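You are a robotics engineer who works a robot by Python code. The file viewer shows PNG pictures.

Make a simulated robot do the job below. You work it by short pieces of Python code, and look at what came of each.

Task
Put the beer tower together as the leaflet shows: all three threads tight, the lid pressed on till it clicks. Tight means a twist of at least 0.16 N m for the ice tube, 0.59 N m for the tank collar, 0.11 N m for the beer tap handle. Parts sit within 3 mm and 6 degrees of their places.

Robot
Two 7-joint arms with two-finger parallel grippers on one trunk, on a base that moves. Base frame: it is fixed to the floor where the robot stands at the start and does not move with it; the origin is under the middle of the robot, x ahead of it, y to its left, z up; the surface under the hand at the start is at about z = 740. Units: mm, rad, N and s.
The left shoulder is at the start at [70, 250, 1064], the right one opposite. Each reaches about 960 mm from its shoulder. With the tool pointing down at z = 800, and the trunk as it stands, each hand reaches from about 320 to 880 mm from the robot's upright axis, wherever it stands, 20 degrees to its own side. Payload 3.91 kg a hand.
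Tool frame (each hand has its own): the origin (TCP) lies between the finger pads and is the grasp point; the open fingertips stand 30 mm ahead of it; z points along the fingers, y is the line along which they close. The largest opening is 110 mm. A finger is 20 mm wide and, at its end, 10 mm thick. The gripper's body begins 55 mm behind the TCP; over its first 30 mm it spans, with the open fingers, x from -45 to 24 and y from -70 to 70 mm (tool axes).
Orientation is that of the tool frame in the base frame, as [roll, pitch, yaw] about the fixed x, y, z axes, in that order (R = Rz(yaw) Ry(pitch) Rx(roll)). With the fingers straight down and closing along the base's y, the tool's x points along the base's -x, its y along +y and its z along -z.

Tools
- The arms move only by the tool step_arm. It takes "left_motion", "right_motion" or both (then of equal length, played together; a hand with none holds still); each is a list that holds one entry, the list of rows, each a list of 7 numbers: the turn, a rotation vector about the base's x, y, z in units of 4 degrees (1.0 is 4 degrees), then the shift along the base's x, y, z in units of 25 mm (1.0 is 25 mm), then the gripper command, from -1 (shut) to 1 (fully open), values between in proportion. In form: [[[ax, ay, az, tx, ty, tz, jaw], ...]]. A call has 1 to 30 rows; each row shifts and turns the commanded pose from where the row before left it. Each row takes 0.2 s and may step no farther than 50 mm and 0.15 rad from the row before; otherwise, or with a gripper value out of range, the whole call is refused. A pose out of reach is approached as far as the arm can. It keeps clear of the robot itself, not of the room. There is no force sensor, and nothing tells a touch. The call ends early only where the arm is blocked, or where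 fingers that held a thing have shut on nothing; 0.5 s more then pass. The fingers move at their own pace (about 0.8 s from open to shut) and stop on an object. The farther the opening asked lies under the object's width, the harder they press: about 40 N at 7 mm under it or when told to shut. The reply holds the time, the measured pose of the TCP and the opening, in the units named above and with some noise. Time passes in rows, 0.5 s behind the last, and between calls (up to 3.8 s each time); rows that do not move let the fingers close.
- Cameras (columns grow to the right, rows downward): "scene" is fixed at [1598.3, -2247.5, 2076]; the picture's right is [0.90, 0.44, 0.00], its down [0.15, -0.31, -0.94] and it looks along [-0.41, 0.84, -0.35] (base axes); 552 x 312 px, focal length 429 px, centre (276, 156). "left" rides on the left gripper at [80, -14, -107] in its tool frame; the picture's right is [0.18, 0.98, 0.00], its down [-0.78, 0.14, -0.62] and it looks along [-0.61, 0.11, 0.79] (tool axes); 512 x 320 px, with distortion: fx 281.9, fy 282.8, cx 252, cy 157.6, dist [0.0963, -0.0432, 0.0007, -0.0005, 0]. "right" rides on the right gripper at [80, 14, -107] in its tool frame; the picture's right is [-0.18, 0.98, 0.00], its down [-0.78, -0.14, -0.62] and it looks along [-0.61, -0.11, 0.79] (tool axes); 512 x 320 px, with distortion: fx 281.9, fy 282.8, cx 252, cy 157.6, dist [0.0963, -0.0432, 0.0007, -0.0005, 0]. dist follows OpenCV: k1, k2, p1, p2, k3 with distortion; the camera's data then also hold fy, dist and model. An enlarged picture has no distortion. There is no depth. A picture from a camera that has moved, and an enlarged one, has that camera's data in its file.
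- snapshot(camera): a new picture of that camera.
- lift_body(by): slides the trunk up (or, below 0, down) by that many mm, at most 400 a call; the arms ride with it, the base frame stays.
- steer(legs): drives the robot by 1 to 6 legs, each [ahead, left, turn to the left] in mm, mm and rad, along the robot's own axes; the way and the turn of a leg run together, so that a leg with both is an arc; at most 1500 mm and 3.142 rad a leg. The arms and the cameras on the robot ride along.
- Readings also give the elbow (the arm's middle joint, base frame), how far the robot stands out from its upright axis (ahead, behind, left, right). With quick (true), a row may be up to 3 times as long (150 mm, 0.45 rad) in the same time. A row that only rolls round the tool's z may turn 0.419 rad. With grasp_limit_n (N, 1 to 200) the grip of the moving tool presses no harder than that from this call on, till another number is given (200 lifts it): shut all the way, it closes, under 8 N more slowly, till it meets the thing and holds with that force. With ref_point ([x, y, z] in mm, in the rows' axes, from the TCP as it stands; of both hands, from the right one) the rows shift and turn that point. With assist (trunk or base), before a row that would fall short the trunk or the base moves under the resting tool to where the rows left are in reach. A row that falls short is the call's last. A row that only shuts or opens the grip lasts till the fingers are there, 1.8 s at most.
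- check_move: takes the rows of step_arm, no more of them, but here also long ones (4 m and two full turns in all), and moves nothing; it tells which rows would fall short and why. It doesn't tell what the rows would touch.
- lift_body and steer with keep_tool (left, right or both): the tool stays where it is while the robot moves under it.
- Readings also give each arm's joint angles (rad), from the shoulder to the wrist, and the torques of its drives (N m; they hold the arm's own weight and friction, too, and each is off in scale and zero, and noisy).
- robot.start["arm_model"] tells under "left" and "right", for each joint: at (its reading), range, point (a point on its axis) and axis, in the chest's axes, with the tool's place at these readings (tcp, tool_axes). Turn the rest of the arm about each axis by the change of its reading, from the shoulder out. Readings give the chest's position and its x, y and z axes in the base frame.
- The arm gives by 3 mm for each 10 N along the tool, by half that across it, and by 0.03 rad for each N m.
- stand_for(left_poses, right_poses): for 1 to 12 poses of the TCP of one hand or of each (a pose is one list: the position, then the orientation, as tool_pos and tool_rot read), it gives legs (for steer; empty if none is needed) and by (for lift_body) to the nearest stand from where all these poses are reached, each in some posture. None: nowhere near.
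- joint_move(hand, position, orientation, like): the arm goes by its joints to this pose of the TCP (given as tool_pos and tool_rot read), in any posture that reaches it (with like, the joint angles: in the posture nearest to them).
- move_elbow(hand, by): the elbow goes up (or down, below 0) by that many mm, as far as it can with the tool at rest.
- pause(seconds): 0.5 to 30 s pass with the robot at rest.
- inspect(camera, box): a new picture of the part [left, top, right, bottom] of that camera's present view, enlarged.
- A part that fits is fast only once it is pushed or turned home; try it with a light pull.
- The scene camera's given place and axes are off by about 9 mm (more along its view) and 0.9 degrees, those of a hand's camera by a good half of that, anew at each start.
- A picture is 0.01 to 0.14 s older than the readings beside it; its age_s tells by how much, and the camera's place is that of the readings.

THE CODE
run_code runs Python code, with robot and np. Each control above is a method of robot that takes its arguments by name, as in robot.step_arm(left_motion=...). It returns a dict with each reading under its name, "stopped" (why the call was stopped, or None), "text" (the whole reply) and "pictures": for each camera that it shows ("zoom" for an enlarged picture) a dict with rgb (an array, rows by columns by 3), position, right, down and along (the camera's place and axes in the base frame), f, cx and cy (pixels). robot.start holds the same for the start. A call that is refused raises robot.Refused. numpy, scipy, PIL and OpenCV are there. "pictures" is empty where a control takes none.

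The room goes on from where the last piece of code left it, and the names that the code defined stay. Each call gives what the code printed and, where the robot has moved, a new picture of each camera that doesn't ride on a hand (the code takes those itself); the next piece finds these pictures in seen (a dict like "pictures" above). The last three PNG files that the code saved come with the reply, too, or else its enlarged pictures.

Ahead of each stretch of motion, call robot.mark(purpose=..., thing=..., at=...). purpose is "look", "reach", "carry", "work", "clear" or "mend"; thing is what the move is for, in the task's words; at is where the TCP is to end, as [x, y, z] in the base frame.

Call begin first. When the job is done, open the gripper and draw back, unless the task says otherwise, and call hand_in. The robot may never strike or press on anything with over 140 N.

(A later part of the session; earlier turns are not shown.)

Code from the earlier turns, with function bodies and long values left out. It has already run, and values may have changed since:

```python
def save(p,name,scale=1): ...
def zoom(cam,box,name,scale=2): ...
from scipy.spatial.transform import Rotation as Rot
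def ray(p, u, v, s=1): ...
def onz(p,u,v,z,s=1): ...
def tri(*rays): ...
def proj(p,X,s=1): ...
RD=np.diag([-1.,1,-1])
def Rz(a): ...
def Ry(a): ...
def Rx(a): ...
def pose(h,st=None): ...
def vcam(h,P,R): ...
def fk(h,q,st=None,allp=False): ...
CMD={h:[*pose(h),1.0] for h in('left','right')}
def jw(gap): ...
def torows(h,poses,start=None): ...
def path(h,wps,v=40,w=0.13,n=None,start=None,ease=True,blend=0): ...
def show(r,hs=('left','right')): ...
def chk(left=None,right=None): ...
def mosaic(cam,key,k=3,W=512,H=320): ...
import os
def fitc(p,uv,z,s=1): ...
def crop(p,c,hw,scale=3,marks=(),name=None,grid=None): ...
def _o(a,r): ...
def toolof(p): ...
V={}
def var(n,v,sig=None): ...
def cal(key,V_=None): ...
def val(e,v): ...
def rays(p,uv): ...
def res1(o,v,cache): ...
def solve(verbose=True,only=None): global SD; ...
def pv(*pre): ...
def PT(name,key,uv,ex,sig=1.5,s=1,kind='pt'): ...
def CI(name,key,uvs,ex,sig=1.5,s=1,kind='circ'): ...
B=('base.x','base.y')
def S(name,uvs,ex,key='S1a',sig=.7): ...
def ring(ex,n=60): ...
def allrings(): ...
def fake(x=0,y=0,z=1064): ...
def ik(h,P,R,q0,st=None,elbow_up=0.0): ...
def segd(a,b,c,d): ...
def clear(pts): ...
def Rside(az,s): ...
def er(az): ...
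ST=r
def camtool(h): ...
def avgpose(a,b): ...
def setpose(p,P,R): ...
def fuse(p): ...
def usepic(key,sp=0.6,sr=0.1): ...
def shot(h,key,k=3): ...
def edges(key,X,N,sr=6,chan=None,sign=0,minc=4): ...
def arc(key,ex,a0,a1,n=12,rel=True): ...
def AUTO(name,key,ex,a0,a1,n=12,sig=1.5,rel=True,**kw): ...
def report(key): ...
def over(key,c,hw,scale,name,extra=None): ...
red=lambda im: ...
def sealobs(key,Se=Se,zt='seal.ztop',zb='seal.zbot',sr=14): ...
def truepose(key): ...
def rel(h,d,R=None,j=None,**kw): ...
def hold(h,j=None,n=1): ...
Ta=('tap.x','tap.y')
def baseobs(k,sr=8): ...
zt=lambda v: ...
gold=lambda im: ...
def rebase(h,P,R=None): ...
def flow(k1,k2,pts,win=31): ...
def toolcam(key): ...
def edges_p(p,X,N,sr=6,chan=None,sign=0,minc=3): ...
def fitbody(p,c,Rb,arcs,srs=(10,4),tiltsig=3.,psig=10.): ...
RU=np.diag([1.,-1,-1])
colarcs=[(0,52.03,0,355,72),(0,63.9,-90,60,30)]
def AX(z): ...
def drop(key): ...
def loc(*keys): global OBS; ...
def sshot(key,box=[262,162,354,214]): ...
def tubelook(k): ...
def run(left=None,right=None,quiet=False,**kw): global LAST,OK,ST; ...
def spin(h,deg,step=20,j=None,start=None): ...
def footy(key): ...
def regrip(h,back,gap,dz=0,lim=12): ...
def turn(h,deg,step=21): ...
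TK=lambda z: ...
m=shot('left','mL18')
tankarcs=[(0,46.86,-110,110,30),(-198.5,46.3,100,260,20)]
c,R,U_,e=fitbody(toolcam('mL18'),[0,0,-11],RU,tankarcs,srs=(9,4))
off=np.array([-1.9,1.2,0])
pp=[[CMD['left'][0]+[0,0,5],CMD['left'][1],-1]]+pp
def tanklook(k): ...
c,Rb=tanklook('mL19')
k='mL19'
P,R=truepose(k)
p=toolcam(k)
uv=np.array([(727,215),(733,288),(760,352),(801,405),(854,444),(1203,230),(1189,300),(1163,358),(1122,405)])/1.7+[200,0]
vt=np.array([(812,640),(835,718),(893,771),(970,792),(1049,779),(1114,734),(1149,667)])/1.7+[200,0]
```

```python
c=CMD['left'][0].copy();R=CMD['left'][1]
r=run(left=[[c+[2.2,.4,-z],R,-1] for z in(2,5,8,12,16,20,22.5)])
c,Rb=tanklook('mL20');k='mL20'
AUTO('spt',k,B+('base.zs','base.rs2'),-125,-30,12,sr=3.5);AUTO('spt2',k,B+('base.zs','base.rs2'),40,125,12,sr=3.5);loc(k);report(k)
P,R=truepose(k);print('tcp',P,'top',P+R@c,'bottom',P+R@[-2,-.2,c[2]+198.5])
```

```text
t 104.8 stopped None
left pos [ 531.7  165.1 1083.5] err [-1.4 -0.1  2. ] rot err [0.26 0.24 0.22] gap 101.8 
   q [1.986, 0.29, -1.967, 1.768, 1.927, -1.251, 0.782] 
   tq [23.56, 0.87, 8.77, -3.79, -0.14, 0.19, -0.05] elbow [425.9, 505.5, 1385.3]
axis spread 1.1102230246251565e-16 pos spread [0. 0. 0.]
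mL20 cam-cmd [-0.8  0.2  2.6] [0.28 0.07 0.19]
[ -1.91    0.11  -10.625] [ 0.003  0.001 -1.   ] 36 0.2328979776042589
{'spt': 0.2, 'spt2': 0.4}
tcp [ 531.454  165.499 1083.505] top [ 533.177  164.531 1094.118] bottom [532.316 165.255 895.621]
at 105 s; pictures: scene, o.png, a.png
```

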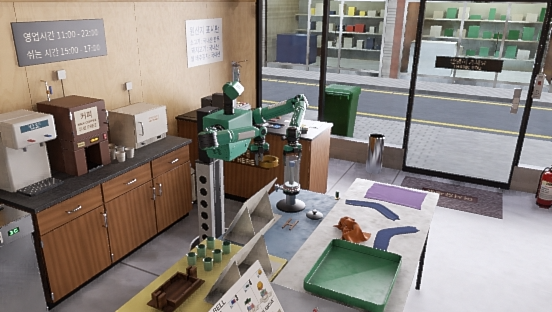

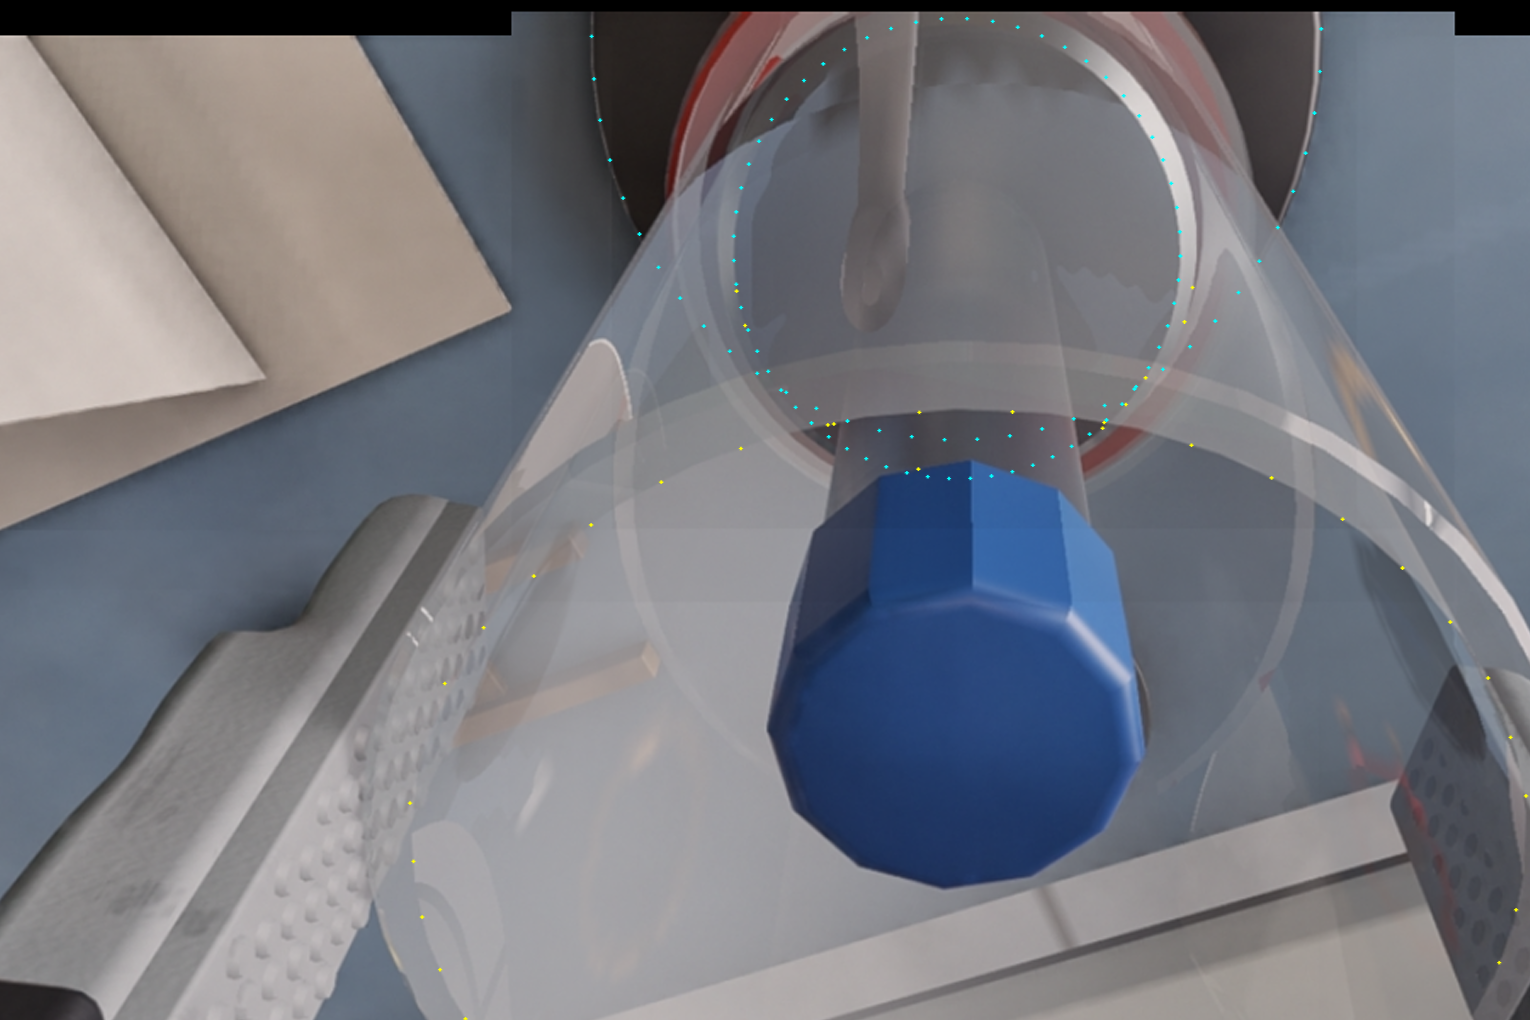

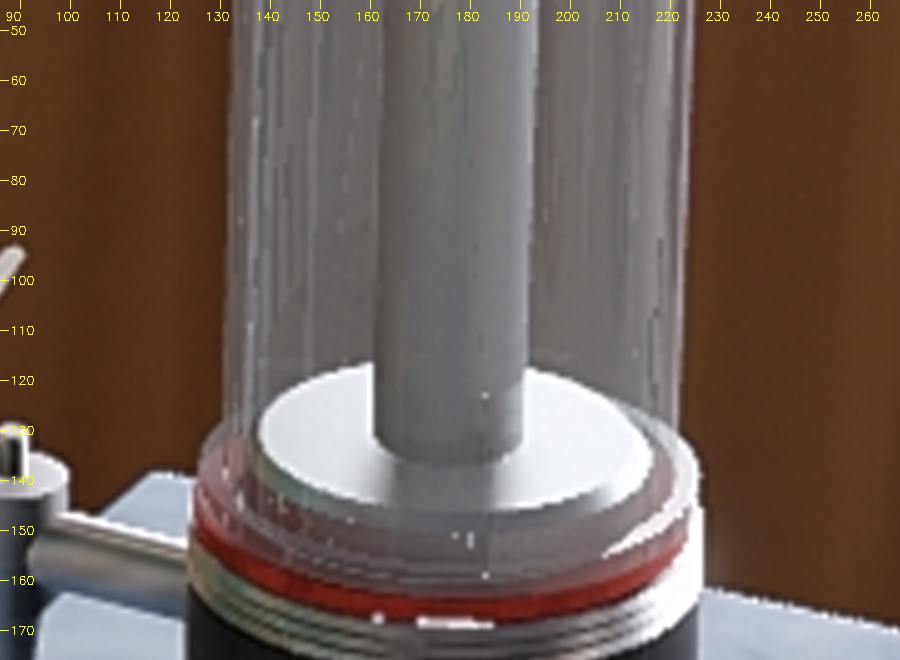

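```python
c=CMD['left'][0].copy();R=CMD['left'][1]
r=run(left=[[c+[.1,-1.3,-z],R,-1] for z in(0.7,2,4)])
c,Rb=tanklook('mL21');k='mL21'
AUTO('spt',k,B+('base.zs','base.rs2'),-125,-30,12,sr=3.5);AUTO('spt2',k,B+('base.zs','base.rs2'),40,125,12,sr=3.5);loc(k);report(k)
P,R=truepose(k);print('tcp',P,'top',P+R@c,'bottom',P+R@[-2,-.2,c[2]+198.5])
for k in('mL19','mL20'):drop(k)
m=shot('right','mR16');os.remove('mR16.png');c,R,U_,e=fitbody(toolcam('mR16'),[0,58.5,1],RU,colarcs,srs=(14,6,3));print(c,R[:,2],len(U_),e)
```

```text
t 105.7 stopped None
left pos [ 531.9  164.6 1083.6] err [-1.3  0.7  6.1] rot err [0.19 0.35 0.22] gap 101.8 
   q [1.983, 0.286, -1.965, 1.759, 1.927, -1.255, 0.778] 
   tq [18.81, 0.15, 6.4, -2.9, -0.42, 1.08, -0.04] elbow [428.3, 502.3, 1383.2]
axis spread 1.1102230246251565e-16 pos spread [0. 0. 0.]
mL21 cam-cmd [ 0.1 -1.1  5.9] [0.32 0.22 0.16]
[ -1.872   0.097 -10.659] [ 0.001  0.001 -1.   ] 36 0.2164172093887739
{'spt': 0.9, 'spt2': 1.3}
tcp [ 532.776  164.078 1083.683] top [ 534.467  163.12  1094.329] bottom [533.502 163.816 895.832]
axis spread 1.1102230246251565e-16 pos spread [0. 0. 0.]
mR16 cam-cmd [ 1.4  0.5 -1. ] [ 0.19 -0.1   0.14]
[-0.6   59.017  1.252] [ 0.004 -0.006 -1.   ] 72 0.29689241063060046
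at 106 s; pictures: scene, o.png, a.png
```

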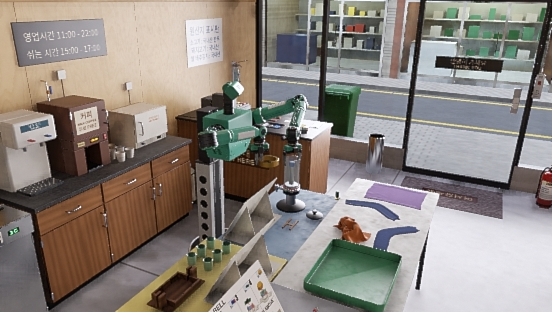

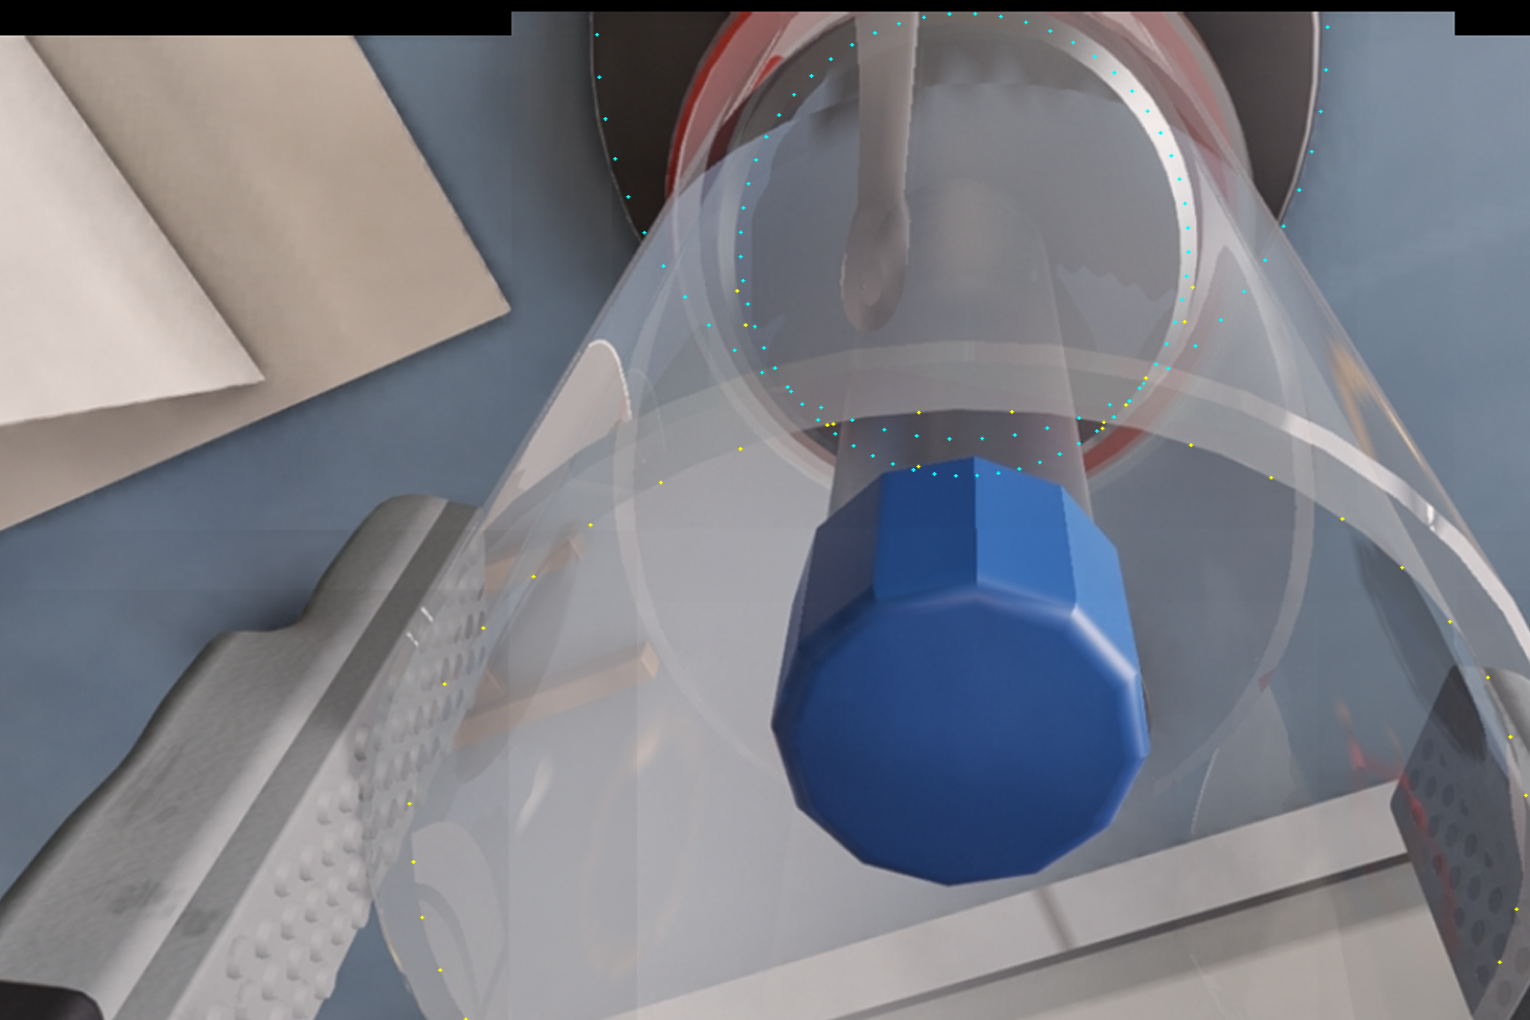

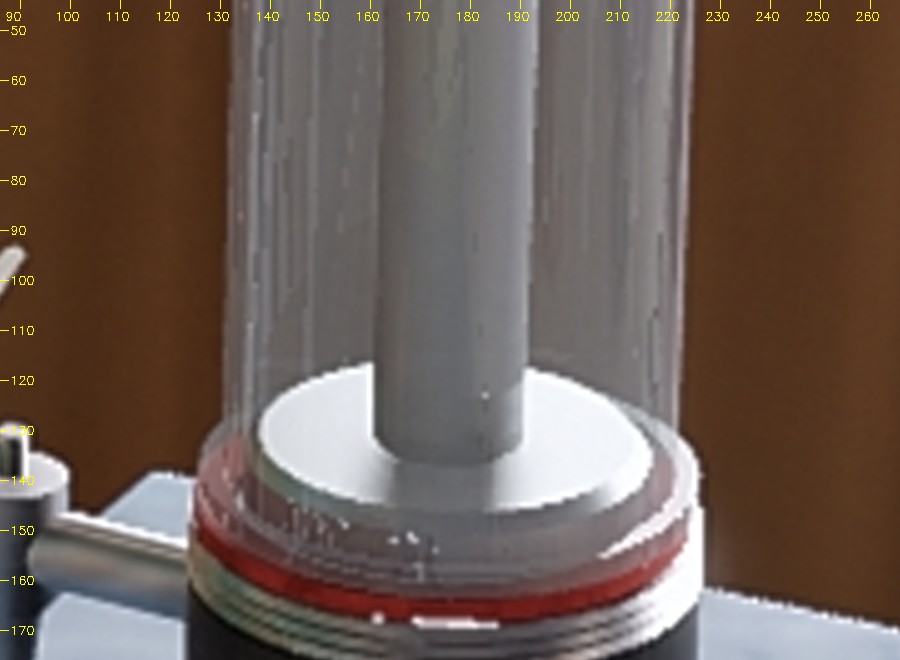

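```python
drop('mL21')
def side(az,z,s,rt=59.7,j=None): return (AX(z)+(rt+30)*er(az),Rside(az,s),j)
c=CMD['left'][0].copy();R=CMD['left'][1]
for s in(1,-1):
    w=[(c+[0,0,56],R,1)]
    Pe,Re,_=side(120,1113,s,95)
    Rm=Rot.from_rotvec(Rot.from_matrix(Re@R.T).as_rotvec()*0.35).as_matrix()@R
    w+=[(AX(1160)+125*er(120),Rm,jw(80)),(Pe,Re,jw(48))]
    pp=path('left',w,blend=.7)
    rest=[list(side(120,1113,s,j=0)),list(side(120,1000,s,j=0))]+[list(side(a,895,s,j=0)) for a in(120,95,70,55,48,70,95,120,150,120)]
    print('s',s,len(pp));chk(left=pp+rest)
    q=np.array(ST['left_joint angles'])
    for i,(P,R_,_) in enumerate(pp+rest):
        q,e,pts=ik('left',P,R_,q)
        if i>=len(pp)-1 or i%3==0: print(i,q.round(2),round(e,1),pts[3].round())
```

```text
s 1 21
Traceback (most recent call last):
  File "code60", line 12, in <module>
    print('s',s,len(pp));chk(left=pp+rest)
                         ~~~^^^^^^^^^^^^^^
  File "code5", line 54, in chk
    r=robot.check_move(**a);print(r['text']);return r
Refused: the rows must be a list of 1 to 30 entries
at 106 s; pictures: none, as the robot has not moved
```

```python
for s in(1,-1):
    w=[(c+[0,0,56],R,1)]
    Pe,Re,_=side(120,1113,s,95)
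    Rm=Rot.from_rotvec(Rot.from_matrix(Re@R.T).as_rotvec()*0.35).as_matrix()@R
    w+=[(AX(1160)+125*er(120),Rm,jw(80)),(Pe,Re,jw(48))]
    pp=path('left',w,blend=.7)
    rest=[list(side(120,1113,s,j=0))]+[list(side(a,895,s,j=0)) for a in(120,85,55,48,85,120,150)]
    print('s',s,len(pp));chk(left=pp+rest)
    q=np.array(ST['left_joint angles'])
    for i,(P,R_,_) in enumerate(pp+rest):
        q,e,pts=ik('left',P,R_,q)
        if i>=len(pp)-1 or i%3==0: print(i,q.round(2),round(e,1),pts[3].round())
```

```text
s 1 21
left hand would fall short: row 12, 13, 14, 15, 16, 17, 18, 19, 20, 21, 22, 23 (row 12: joint 4 at its end (1 is at the shoulder); short by 3.0 mm and 0.105 rad; another posture of the arm reaches the last pose; with assist the robot looks for a place from which the rows are in reach)
0 [ 1.99  0.3  -1.94  1.74  1.94 -1.28  0.76] 0.0 [ 425.  504. 1387.]
3 [ 2.02  0.45 -1.83  1.96  1.73 -1.33  0.73] 0.0 [ 401.  560. 1394.]
6 [ 2.03  0.66 -1.79  2.26  1.4  -1.29  0.65] 0.0 [ 362.  634. 1380.]
9 [ 2.02  0.82 -1.84  2.46  1.03 -1.17  0.54] 0.0 [ 327.  685. 1355.]
12 [ 1.44  0.96 -1.4   2.51  0.67 -1.14  0.11] 10.0 [ 309.  722. 1207.]
15 [ 0.45  0.76 -0.51  2.51  0.63 -1.01 -0.77] 6.3 [213. 674. 978.]
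18 [ 0.42  0.97 -0.63  2.43  0.71 -0.43 -1.07] 0.0 [ 176.  729. 1029.]
20 [ 0.59  1.1  -0.89  2.36  0.81 -0.11 -1.25] 0.0 [ 187.  754. 1081.]
21 [ 0.63  0.97 -0.9   2.31  0.75 -0.21 -1.23] 0.0 [ 217.  726. 1051.]
22 [ 0.43  0.87 -1.14  1.93  0.53  0.23 -1.35] 0.0 [187. 698. 992.]
23 [ 1.02  0.76 -1.66  1.47  0.02  0.94 -0.63] 0.0 [ 324.  667. 1076.]
24 [ 1.15  0.4  -1.77  0.89 -0.12  1.62 -0.52] 0.0 [ 409.  543. 1080.]
25 [ 1.17  0.28 -1.83  0.7  -0.12  1.8  -0.54] 0.0 [ 425.  497. 1080.]
26 [ 1.09  0.75 -1.77  1.47  0.12  0.94 -0.69] 0.0 [ 336.  665. 1092.]
27 [ 0.5   0.89 -1.24  1.93  0.74  0.26 -1.53] 0.1 [ 201.  703. 1005.]
28 [ 0.44  0.73 -1.41  2.1   2.01  0.84 -2.98] 0.0 [203. 658. 957.]
s -1 17
every row is in reach
0 [ 1.99  0.3  -1.94  1.74  1.94 -1.28  0.76] 0.0 [ 425.  504. 1387.]
3 [ 2.04  0.54 -1.88  1.92  1.99 -1.16  0.82] 0.0 [ 384.  596. 1390.]
6 [ 2.1   0.88 -1.96  2.15  2.05 -0.88  0.85] 0.0 [ 303.  700. 1367.]
9 [ 1.98  1.05 -1.96  2.25  2.   -0.55  0.91] 0.0 [ 267.  742. 1316.]
12 [ 1.79  1.15 -1.95  2.32  1.91 -0.17  0.99] 0.0 [ 243.  763. 1269.]
15 [ 1.53  1.17 -1.92  2.35  1.89  0.25  0.97] 0.0 [ 238.  766. 1224.]
16 [ 1.47  1.17 -1.89  2.36  1.87  0.32  0.97] 0.0 [ 238.  766. 1214.]
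17 [ 1.55  1.04 -1.97  2.31  2.03  0.39  0.86] 0.0 [ 283.  741. 1226.]
18 [ 1.23  0.82 -2.17  1.93  1.49  0.74  1.14] 0.0 [ 332.  686. 1130.]
19 [ 1.53  0.51 -2.56  1.47  0.85  1.16  1.97] 0.0 [ 421.  590. 1206.]
20 [ 1.43  0.22 -2.56  0.89  0.55  1.7   2.29] 0.0 [ 453.  483. 1163.]
21 [ 1.36  0.16 -2.5   0.7   0.45  1.84  2.36] 0.0 [ 452.  456. 1137.]
22 [ 1.5   0.54 -2.49  1.47  0.79  1.13  2.01] 0.0 [ 414.  601. 1198.]
23 [ 1.41  0.69 -2.44  1.93  1.61  0.93  1.13] 0.0 [ 376.  651. 1172.]
24 [ 1.11  0.6  -2.2   2.1   2.15  1.34  0.48] 0.0 [ 365.  619. 1075.]
at 106 s; pictures: scene
```

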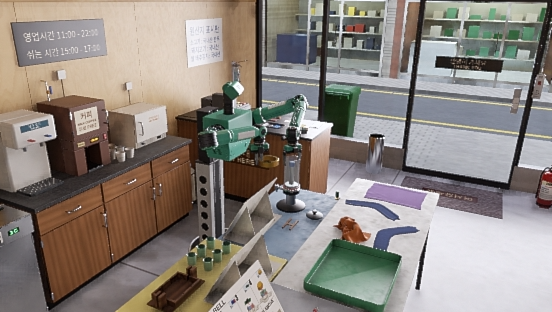

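```python
rebase('right',[413.0,-70.3,1139.0]);CMD['left'][0]=CMD['left'][0]+[-1,0,0]
c=CMD['left'][0].copy();R=CMD['left'][1]
robot.mark(purpose="clear",thing="tank",at=(c+[0,0,66]).round().tolist())
run(left=[[c+[0,0,4],R,1]],quiet=True,grasp_limit_n=200);print(ST['left_finger_gap'])
Pe,Re,_=side(120,1114,-1,90)
Rm=Rot.from_rotvec(Rot.from_matrix(Re@R.T).as_rotvec()*0.35).as_matrix()@R
pl=path('left',[(c+[0,0,70],R,1),(AX(1165)+125*er(120),Rm,jw(80)),(Pe,Re,jw(48))],blend=.5,v=32)
Rr=Rz(-45)@RD;Pr=np.array([532.6,164.6,1131])-Rr@[-0.6,59,0]
pr=hold('right',None,10)+path('right',[(Pr+[-10,-25,9],None,None),(Pr,None,None)],v=26,blend=.7)
print(len(pl),len(pr))
robot.mark(purpose="carry",thing="tank collar",at=Pr.round().tolist())
r=run(left=pl,right=pr)
m=shot('right','mR17');m=shot('left','mL22');zoom('scene',[245,140,337,215],'a.png',3);
```

```text
109.9
18 20
t 111.8 stopped None
left pos [ 472.7  267.8 1112.8] err [-0.1  0.3 -1.2] rot err [-0.18  0.1  -0.06] gap 46.9 
   q [1.717, 1.101, -2.162, 2.368, 1.895, 0.442, 0.997] 
   tq [15.1, -1.31, 7.33, 2.01, -0.14, 0.89, -0.08] elbow [263.2, 756.6, 1254.0]
right pos [ 487.   123.7 1130.9] err [-3.5  0.4 -0.1] rot err [ 0.02 -0.11  0.1 ] gap 15.1 
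   q [1.983, 0.422, -1.799, 1.929, -1.239, 1.393, -0.922] 
   tq [21.15, 0.13, 8.66, -3.24, -0.07, -0.08, -0.02] elbow [413.0, -239.2, 1382.2]
axis spread 1.1102230246251565e-16 pos spread [0. 0. 0.]
mR17 cam-cmd [-2.4  1.6 -0.6] [ 0.07 -0.07  0.14]
axis spread 1.1102230246251565e-16 pos spread [0. 0. 0.]
mL22 cam-cmd [-0.1  0.2  0.1] [-0.16  0.18 -0.04]
at 112 s; pictures: scene, mR17.png, mL22.png, a.png
```

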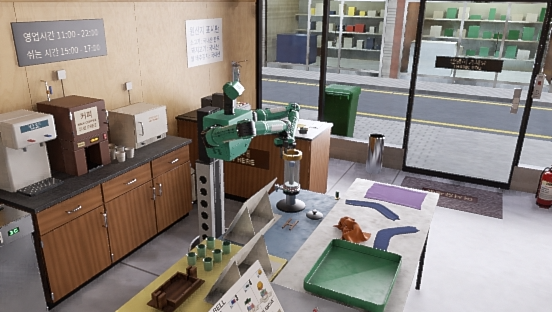

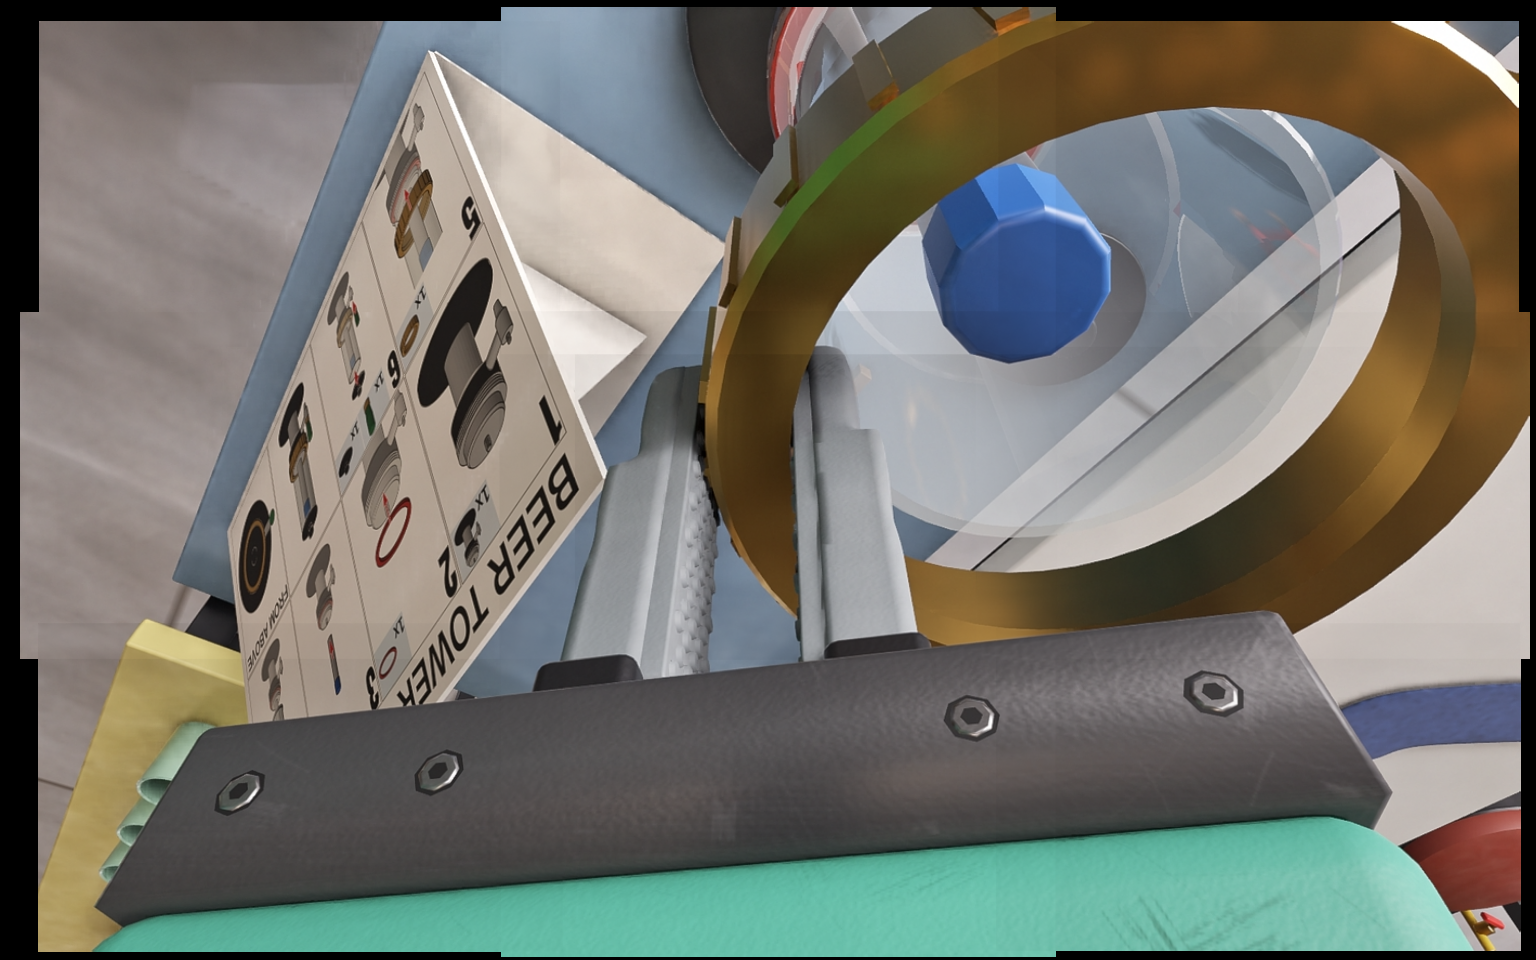

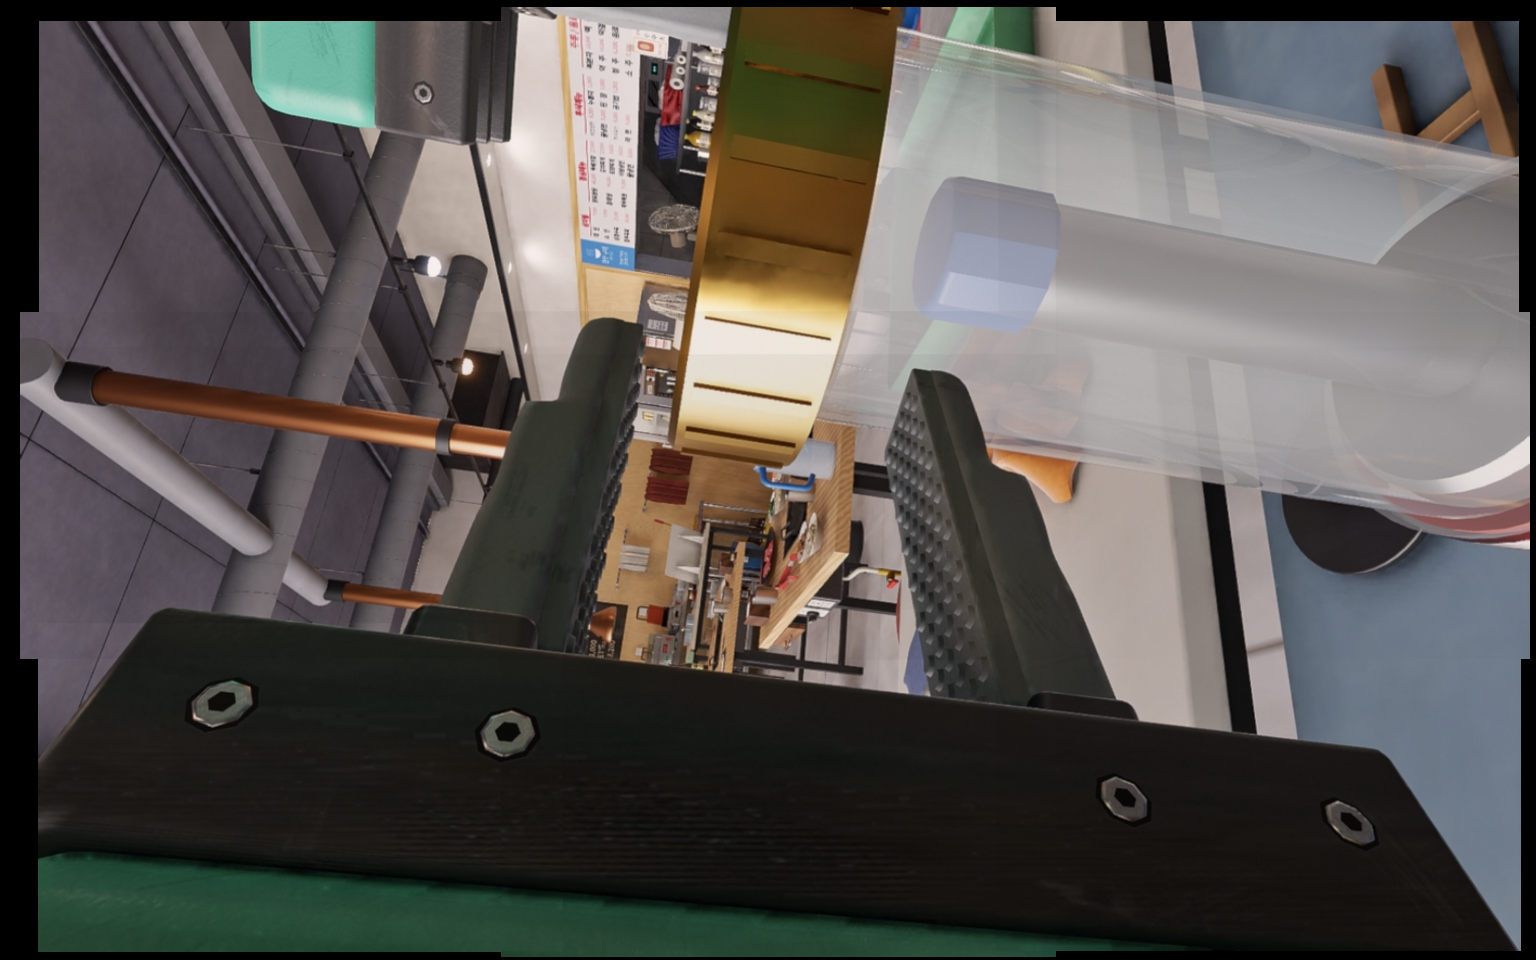

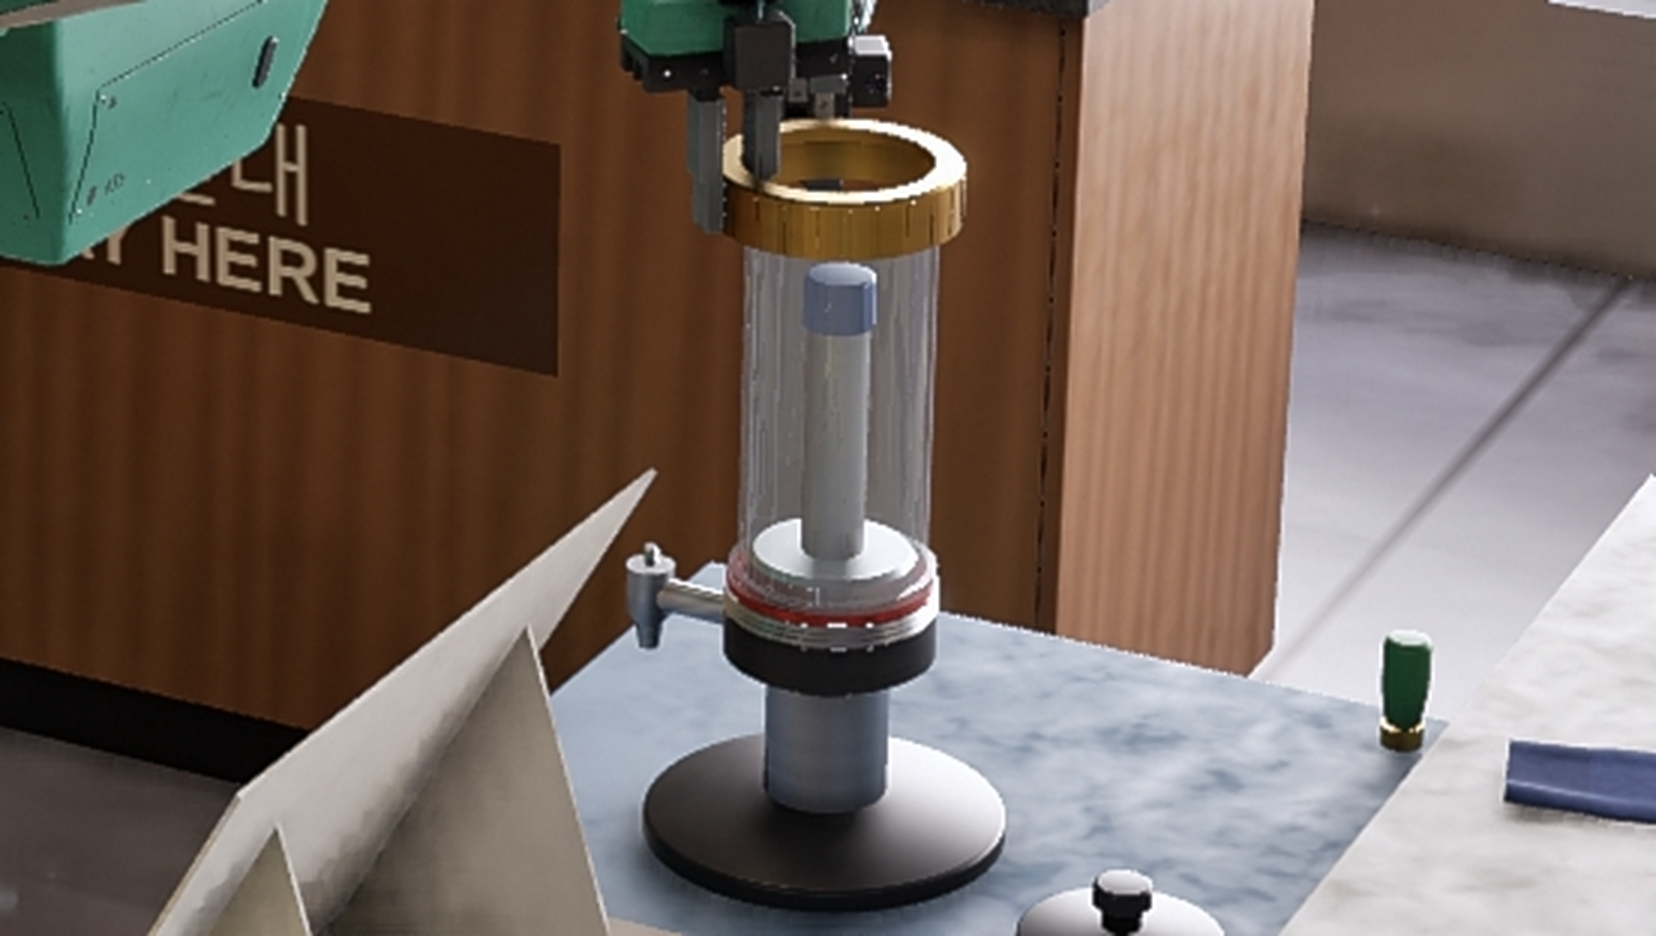

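```python
kr,kl='mR17','mL22';usepic(kr);usepic(kl)
for n,x in {'c3.x':530,'c3.y':165,'c3.z':1129,'t2.x':532.6,'t2.y':164.6,'t2.z':1094,'col.r1':65}.items():var(n,x)
C3=('c3.x','c3.y');T2=('t2.x','t2.y');colh=lambda v:v['col.ztop']-v['table.z']
AUTO('coli',kr,C3+('c3.z','col.ri'),-120,130,24,sr=12)
CI('tank',kr,[(1343,245),(1010,538),(1290,120)],T2+(lambda v:v['t2.z']-1,'tank.ro'));CI('tanki',kr,[(1323,250),(1010,526),(1270,118)],T2+('t2.z','tank.ri'))
AUTO('plt',kr,B+('base.zp','base.rp'),75,125,6,sr=7,sign=1)
var('tube.z2',1064);CI('cap',kr,[(941,318),(969,352),(1010,362),(1056,354),(1094,325),(1110,283),(1107,244)],B+('tube.z2','tube.rc'),2)
CI('colb',kl,[(897,50),(878,175),(853,300),(828,385),(800,450)],C3+(lambda v:v['c3.z']-colh(v),'col.r1'),2)
CI('cols',kl,[(730,459)],C3+('col.r1',),2,kind='cyl');CI('tanks',kl,[(1000,50),(1300,113),(1280,494)],T2+('tank.ro',),2,kind='cyl')
solve(False);report(kr);report(kl);pv('c3','t2','col','tube.z',kr,kl)
def sil(key,ex,z0,z1,n=8):
    x,y,r=[val(e,V) for e in ex];o=cal(key)['position'];d=np.hypot(o[0]-x,o[1]-y);a0=np.arctan2(o[1]-y,o[0]-x);out=[]
    for s in(1,-1):
        e=er(np.degrees(a0+s*np.arccos(r/d)));X=np.array([[x,y,z] for z in np.linspace(z0,z1,n)])+r*e;out.append((X,(np.tile(e,(n,1)),np.tile([0,0,1.],(n,1)))))
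    return out
X=np.vstack([s[0] for ex,z0,z1 in[(T2+('tank.ro',),920,1090),(B+('tube.r',),920,1030),(C3+('col.r1',),1100,1128)] for s in sil(kl,ex,z0,z1)]+[ring(C3+('c3.z','col.rt'))])
over(kl,(1050,280),(470,280),1.7,'o.png',X);over(kr,(1100,320),(430,320),1.5,'a.png');
```

```text
{'coli': 5.8, 'tank': 1.5, 'tanki': 10.6, 'plt': 0.1, 'cap': 1.4}
{'colb': 1.8, 'cols': 0.4, 'tanks': 1.0}
c3.x=529.44(0.64) c3.y=165.28(0.43) c3.z=1129.93(0.69)
t2.x=533.20(0.97) t2.y=165.43(0.45) t2.z=1093.42(1.07)
col.x=661.48(0.47) col.y=364.35(0.40) col.ztop=771.48(0.74) col.ri=52.05(0.18) col.ro=66.19(0.69) col.rt=63.91(0.23) col.rw=58.55(0.31) col.zl=762.78(0.87) col.r1=65.99(0.81)
tube.ztop=896.41(0.83) tube.zc=868.80(1.14) tube.zv=894.50(1.50) tube.z2=1065.32(1.20)
mR17.t0=-0.11(0.44) mR17.r0=0.00(0.08) mR17.t1=0.29(0.50) mR17.r1=-0.04(0.08) mR17.t2=0.18(0.51) mR17.r2=-0.01(0.09)
mL22.t0=0.10(0.52) mL22.r0=0.02(0.09) mL22.t1=-0.13(0.52) mL22.r1=0.03(0.10) mL22.t2=-0.24(0.57) mL22.r2=-0.02(0.09)
at 112 s; pictures: o.png, a.png
```

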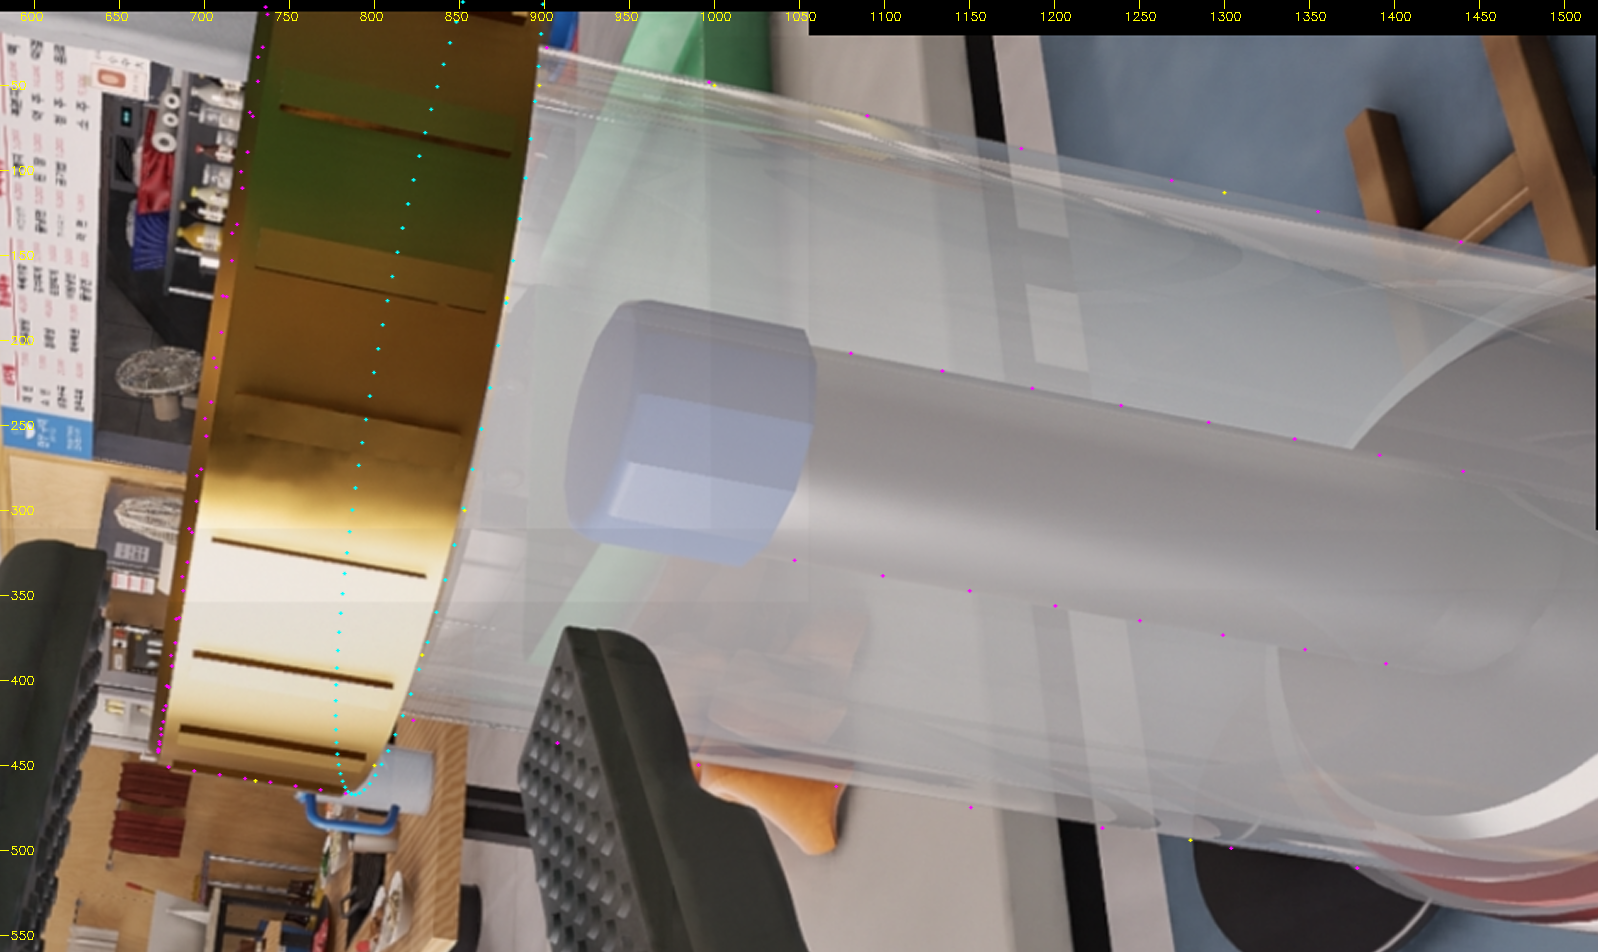

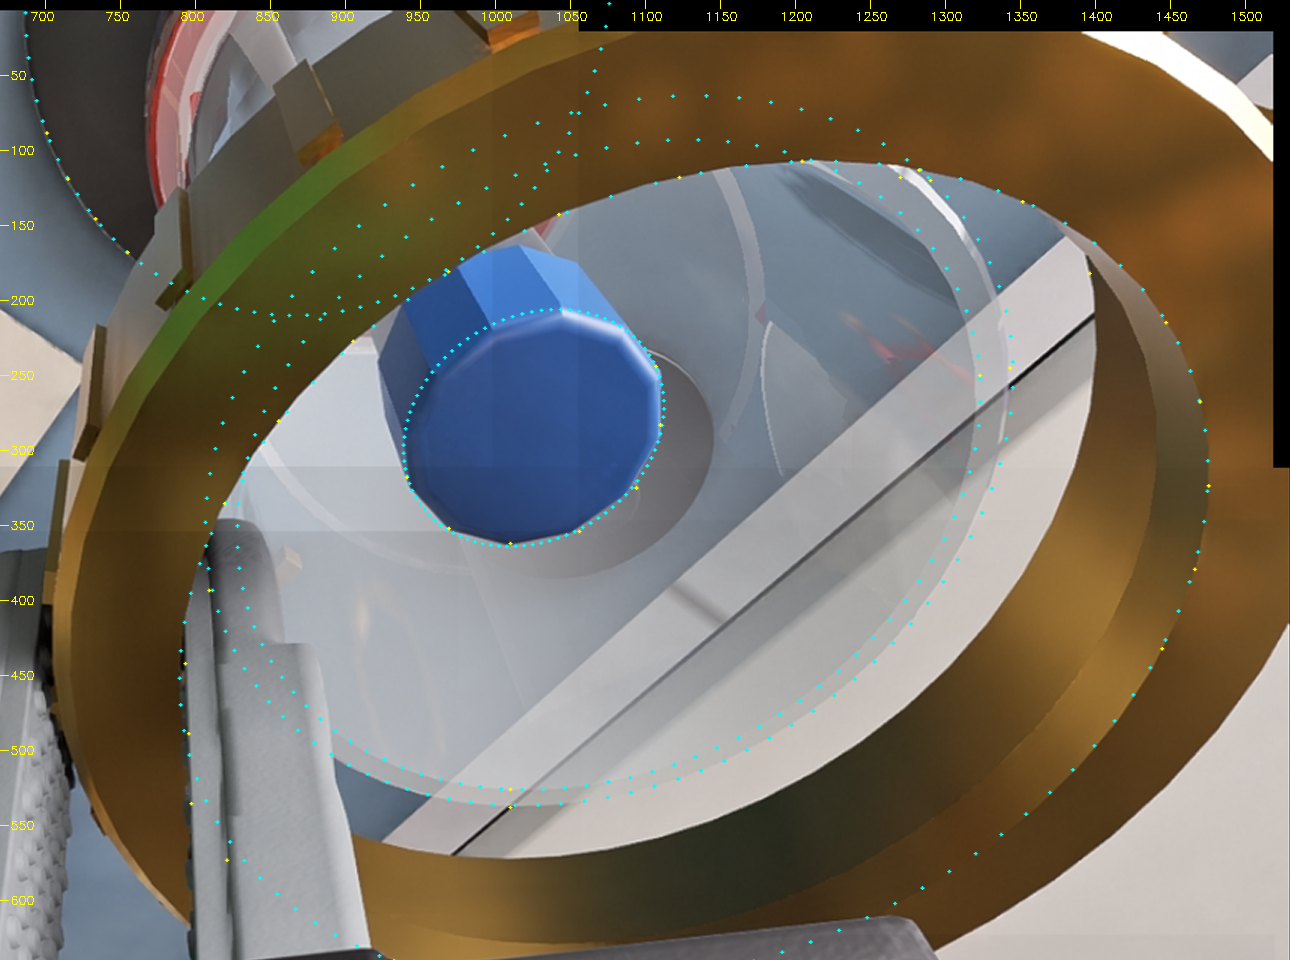

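```python
CI('tanki',kr,[(1323,250),(1010,526)],T2+('t2.z','tank.ri'));AUTO('coli',kr,C3+('c3.z','col.ri'),-120,60,24,sr=4)
solve(False);pv('c3','t2')
P,R=truepose(kl);print(P,Rot.from_matrix(R@CMD['left'][1].T).as_rotvec(degrees=True))
rebase('left',P)
Pt=np.array([V['c3.x'],V['c3.y'],V['c3.z']-15.5])+(59.3+30)*er(120)
robot.mark(purpose="reach",thing="tank collar",at=Pt.round().tolist())
r=run(left=path('left',[(Pt,None,jw(45))],n=4))
kl='mL23';m=shot('left',kl);os.remove(kl+'.png');usepic(kl)
cb=C3+(lambda v:v['c3.z']-colh(v),'col.r1')
AUTO('colb',kl,cb,-62,10,14,sr=8)
def SIL(name,key,ex,z0,z1,n=8,sides=(0,1),sr=6,minc=2.5,sig=1.5):
    uv=np.vstack([edges(key,*s,sr=sr,minc=minc).reshape(-1,2) for i,s in enumerate(sil(key,ex,z0,z1,n)) if i in sides])
    if len(uv):CI(name,key,uv,ex,sig,kind='cyl')
SIL('cols',kl,C3+('col.r1',),1102,1126,5,sr=8);SIL('tubes',kl,B+('tube.r',),980,1030,5,sr=8);SIL('tanks',kl,T2+('tank.ro',),980,1080,6,sr=8)
loc(kl);report(kl);P,R=truepose(kl);print('collar in left tool',R.T@(np.array([V['c3.x'],V['c3.y'],V['c3.z']-15.5])-P))
over(kl,(1000,300),(520,300),1.5,'o.png',ring(C3+('c3.z','col.rt')));
```

```text
c3.x=529.31(0.64) c3.y=165.30(0.43) c3.z=1129.96(0.70)
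t2.x=533.82(0.99) t2.y=165.26(0.46) t2.z=1092.95(1.08)
[ 472.52   267.777 1113.282] [-0.172  0.173 -0.056]
t 112.9 stopped None
left pos [ 486.2  242.1 1115. ] err [ 1.5 -0.5  0.5] rot err [-0.23  0.2  -0.06] gap 44.1 
   q [1.719, 1.002, -2.15, 2.337, 2.014, 0.487, 0.922] 
   tq [15.84, -0.92, 7.51, 1.57, -0.24, 0.9, -0.1] elbow [298.4, 738.4, 1258.0]
axis spread 2.220446049250313e-16 pos spread [0. 0. 0.]
mL23 cam-cmd [ 2.5 -0.2  0.4] [-0.25  0.33 -0.12]
{'colb': 1.8, 'cols': 3.2, 'tubes': 1.1, 'tanks': 4.5}
collar in left tool [ 0.852 -0.142 87.789]
at 113 s; pictures: scene, o.png
```

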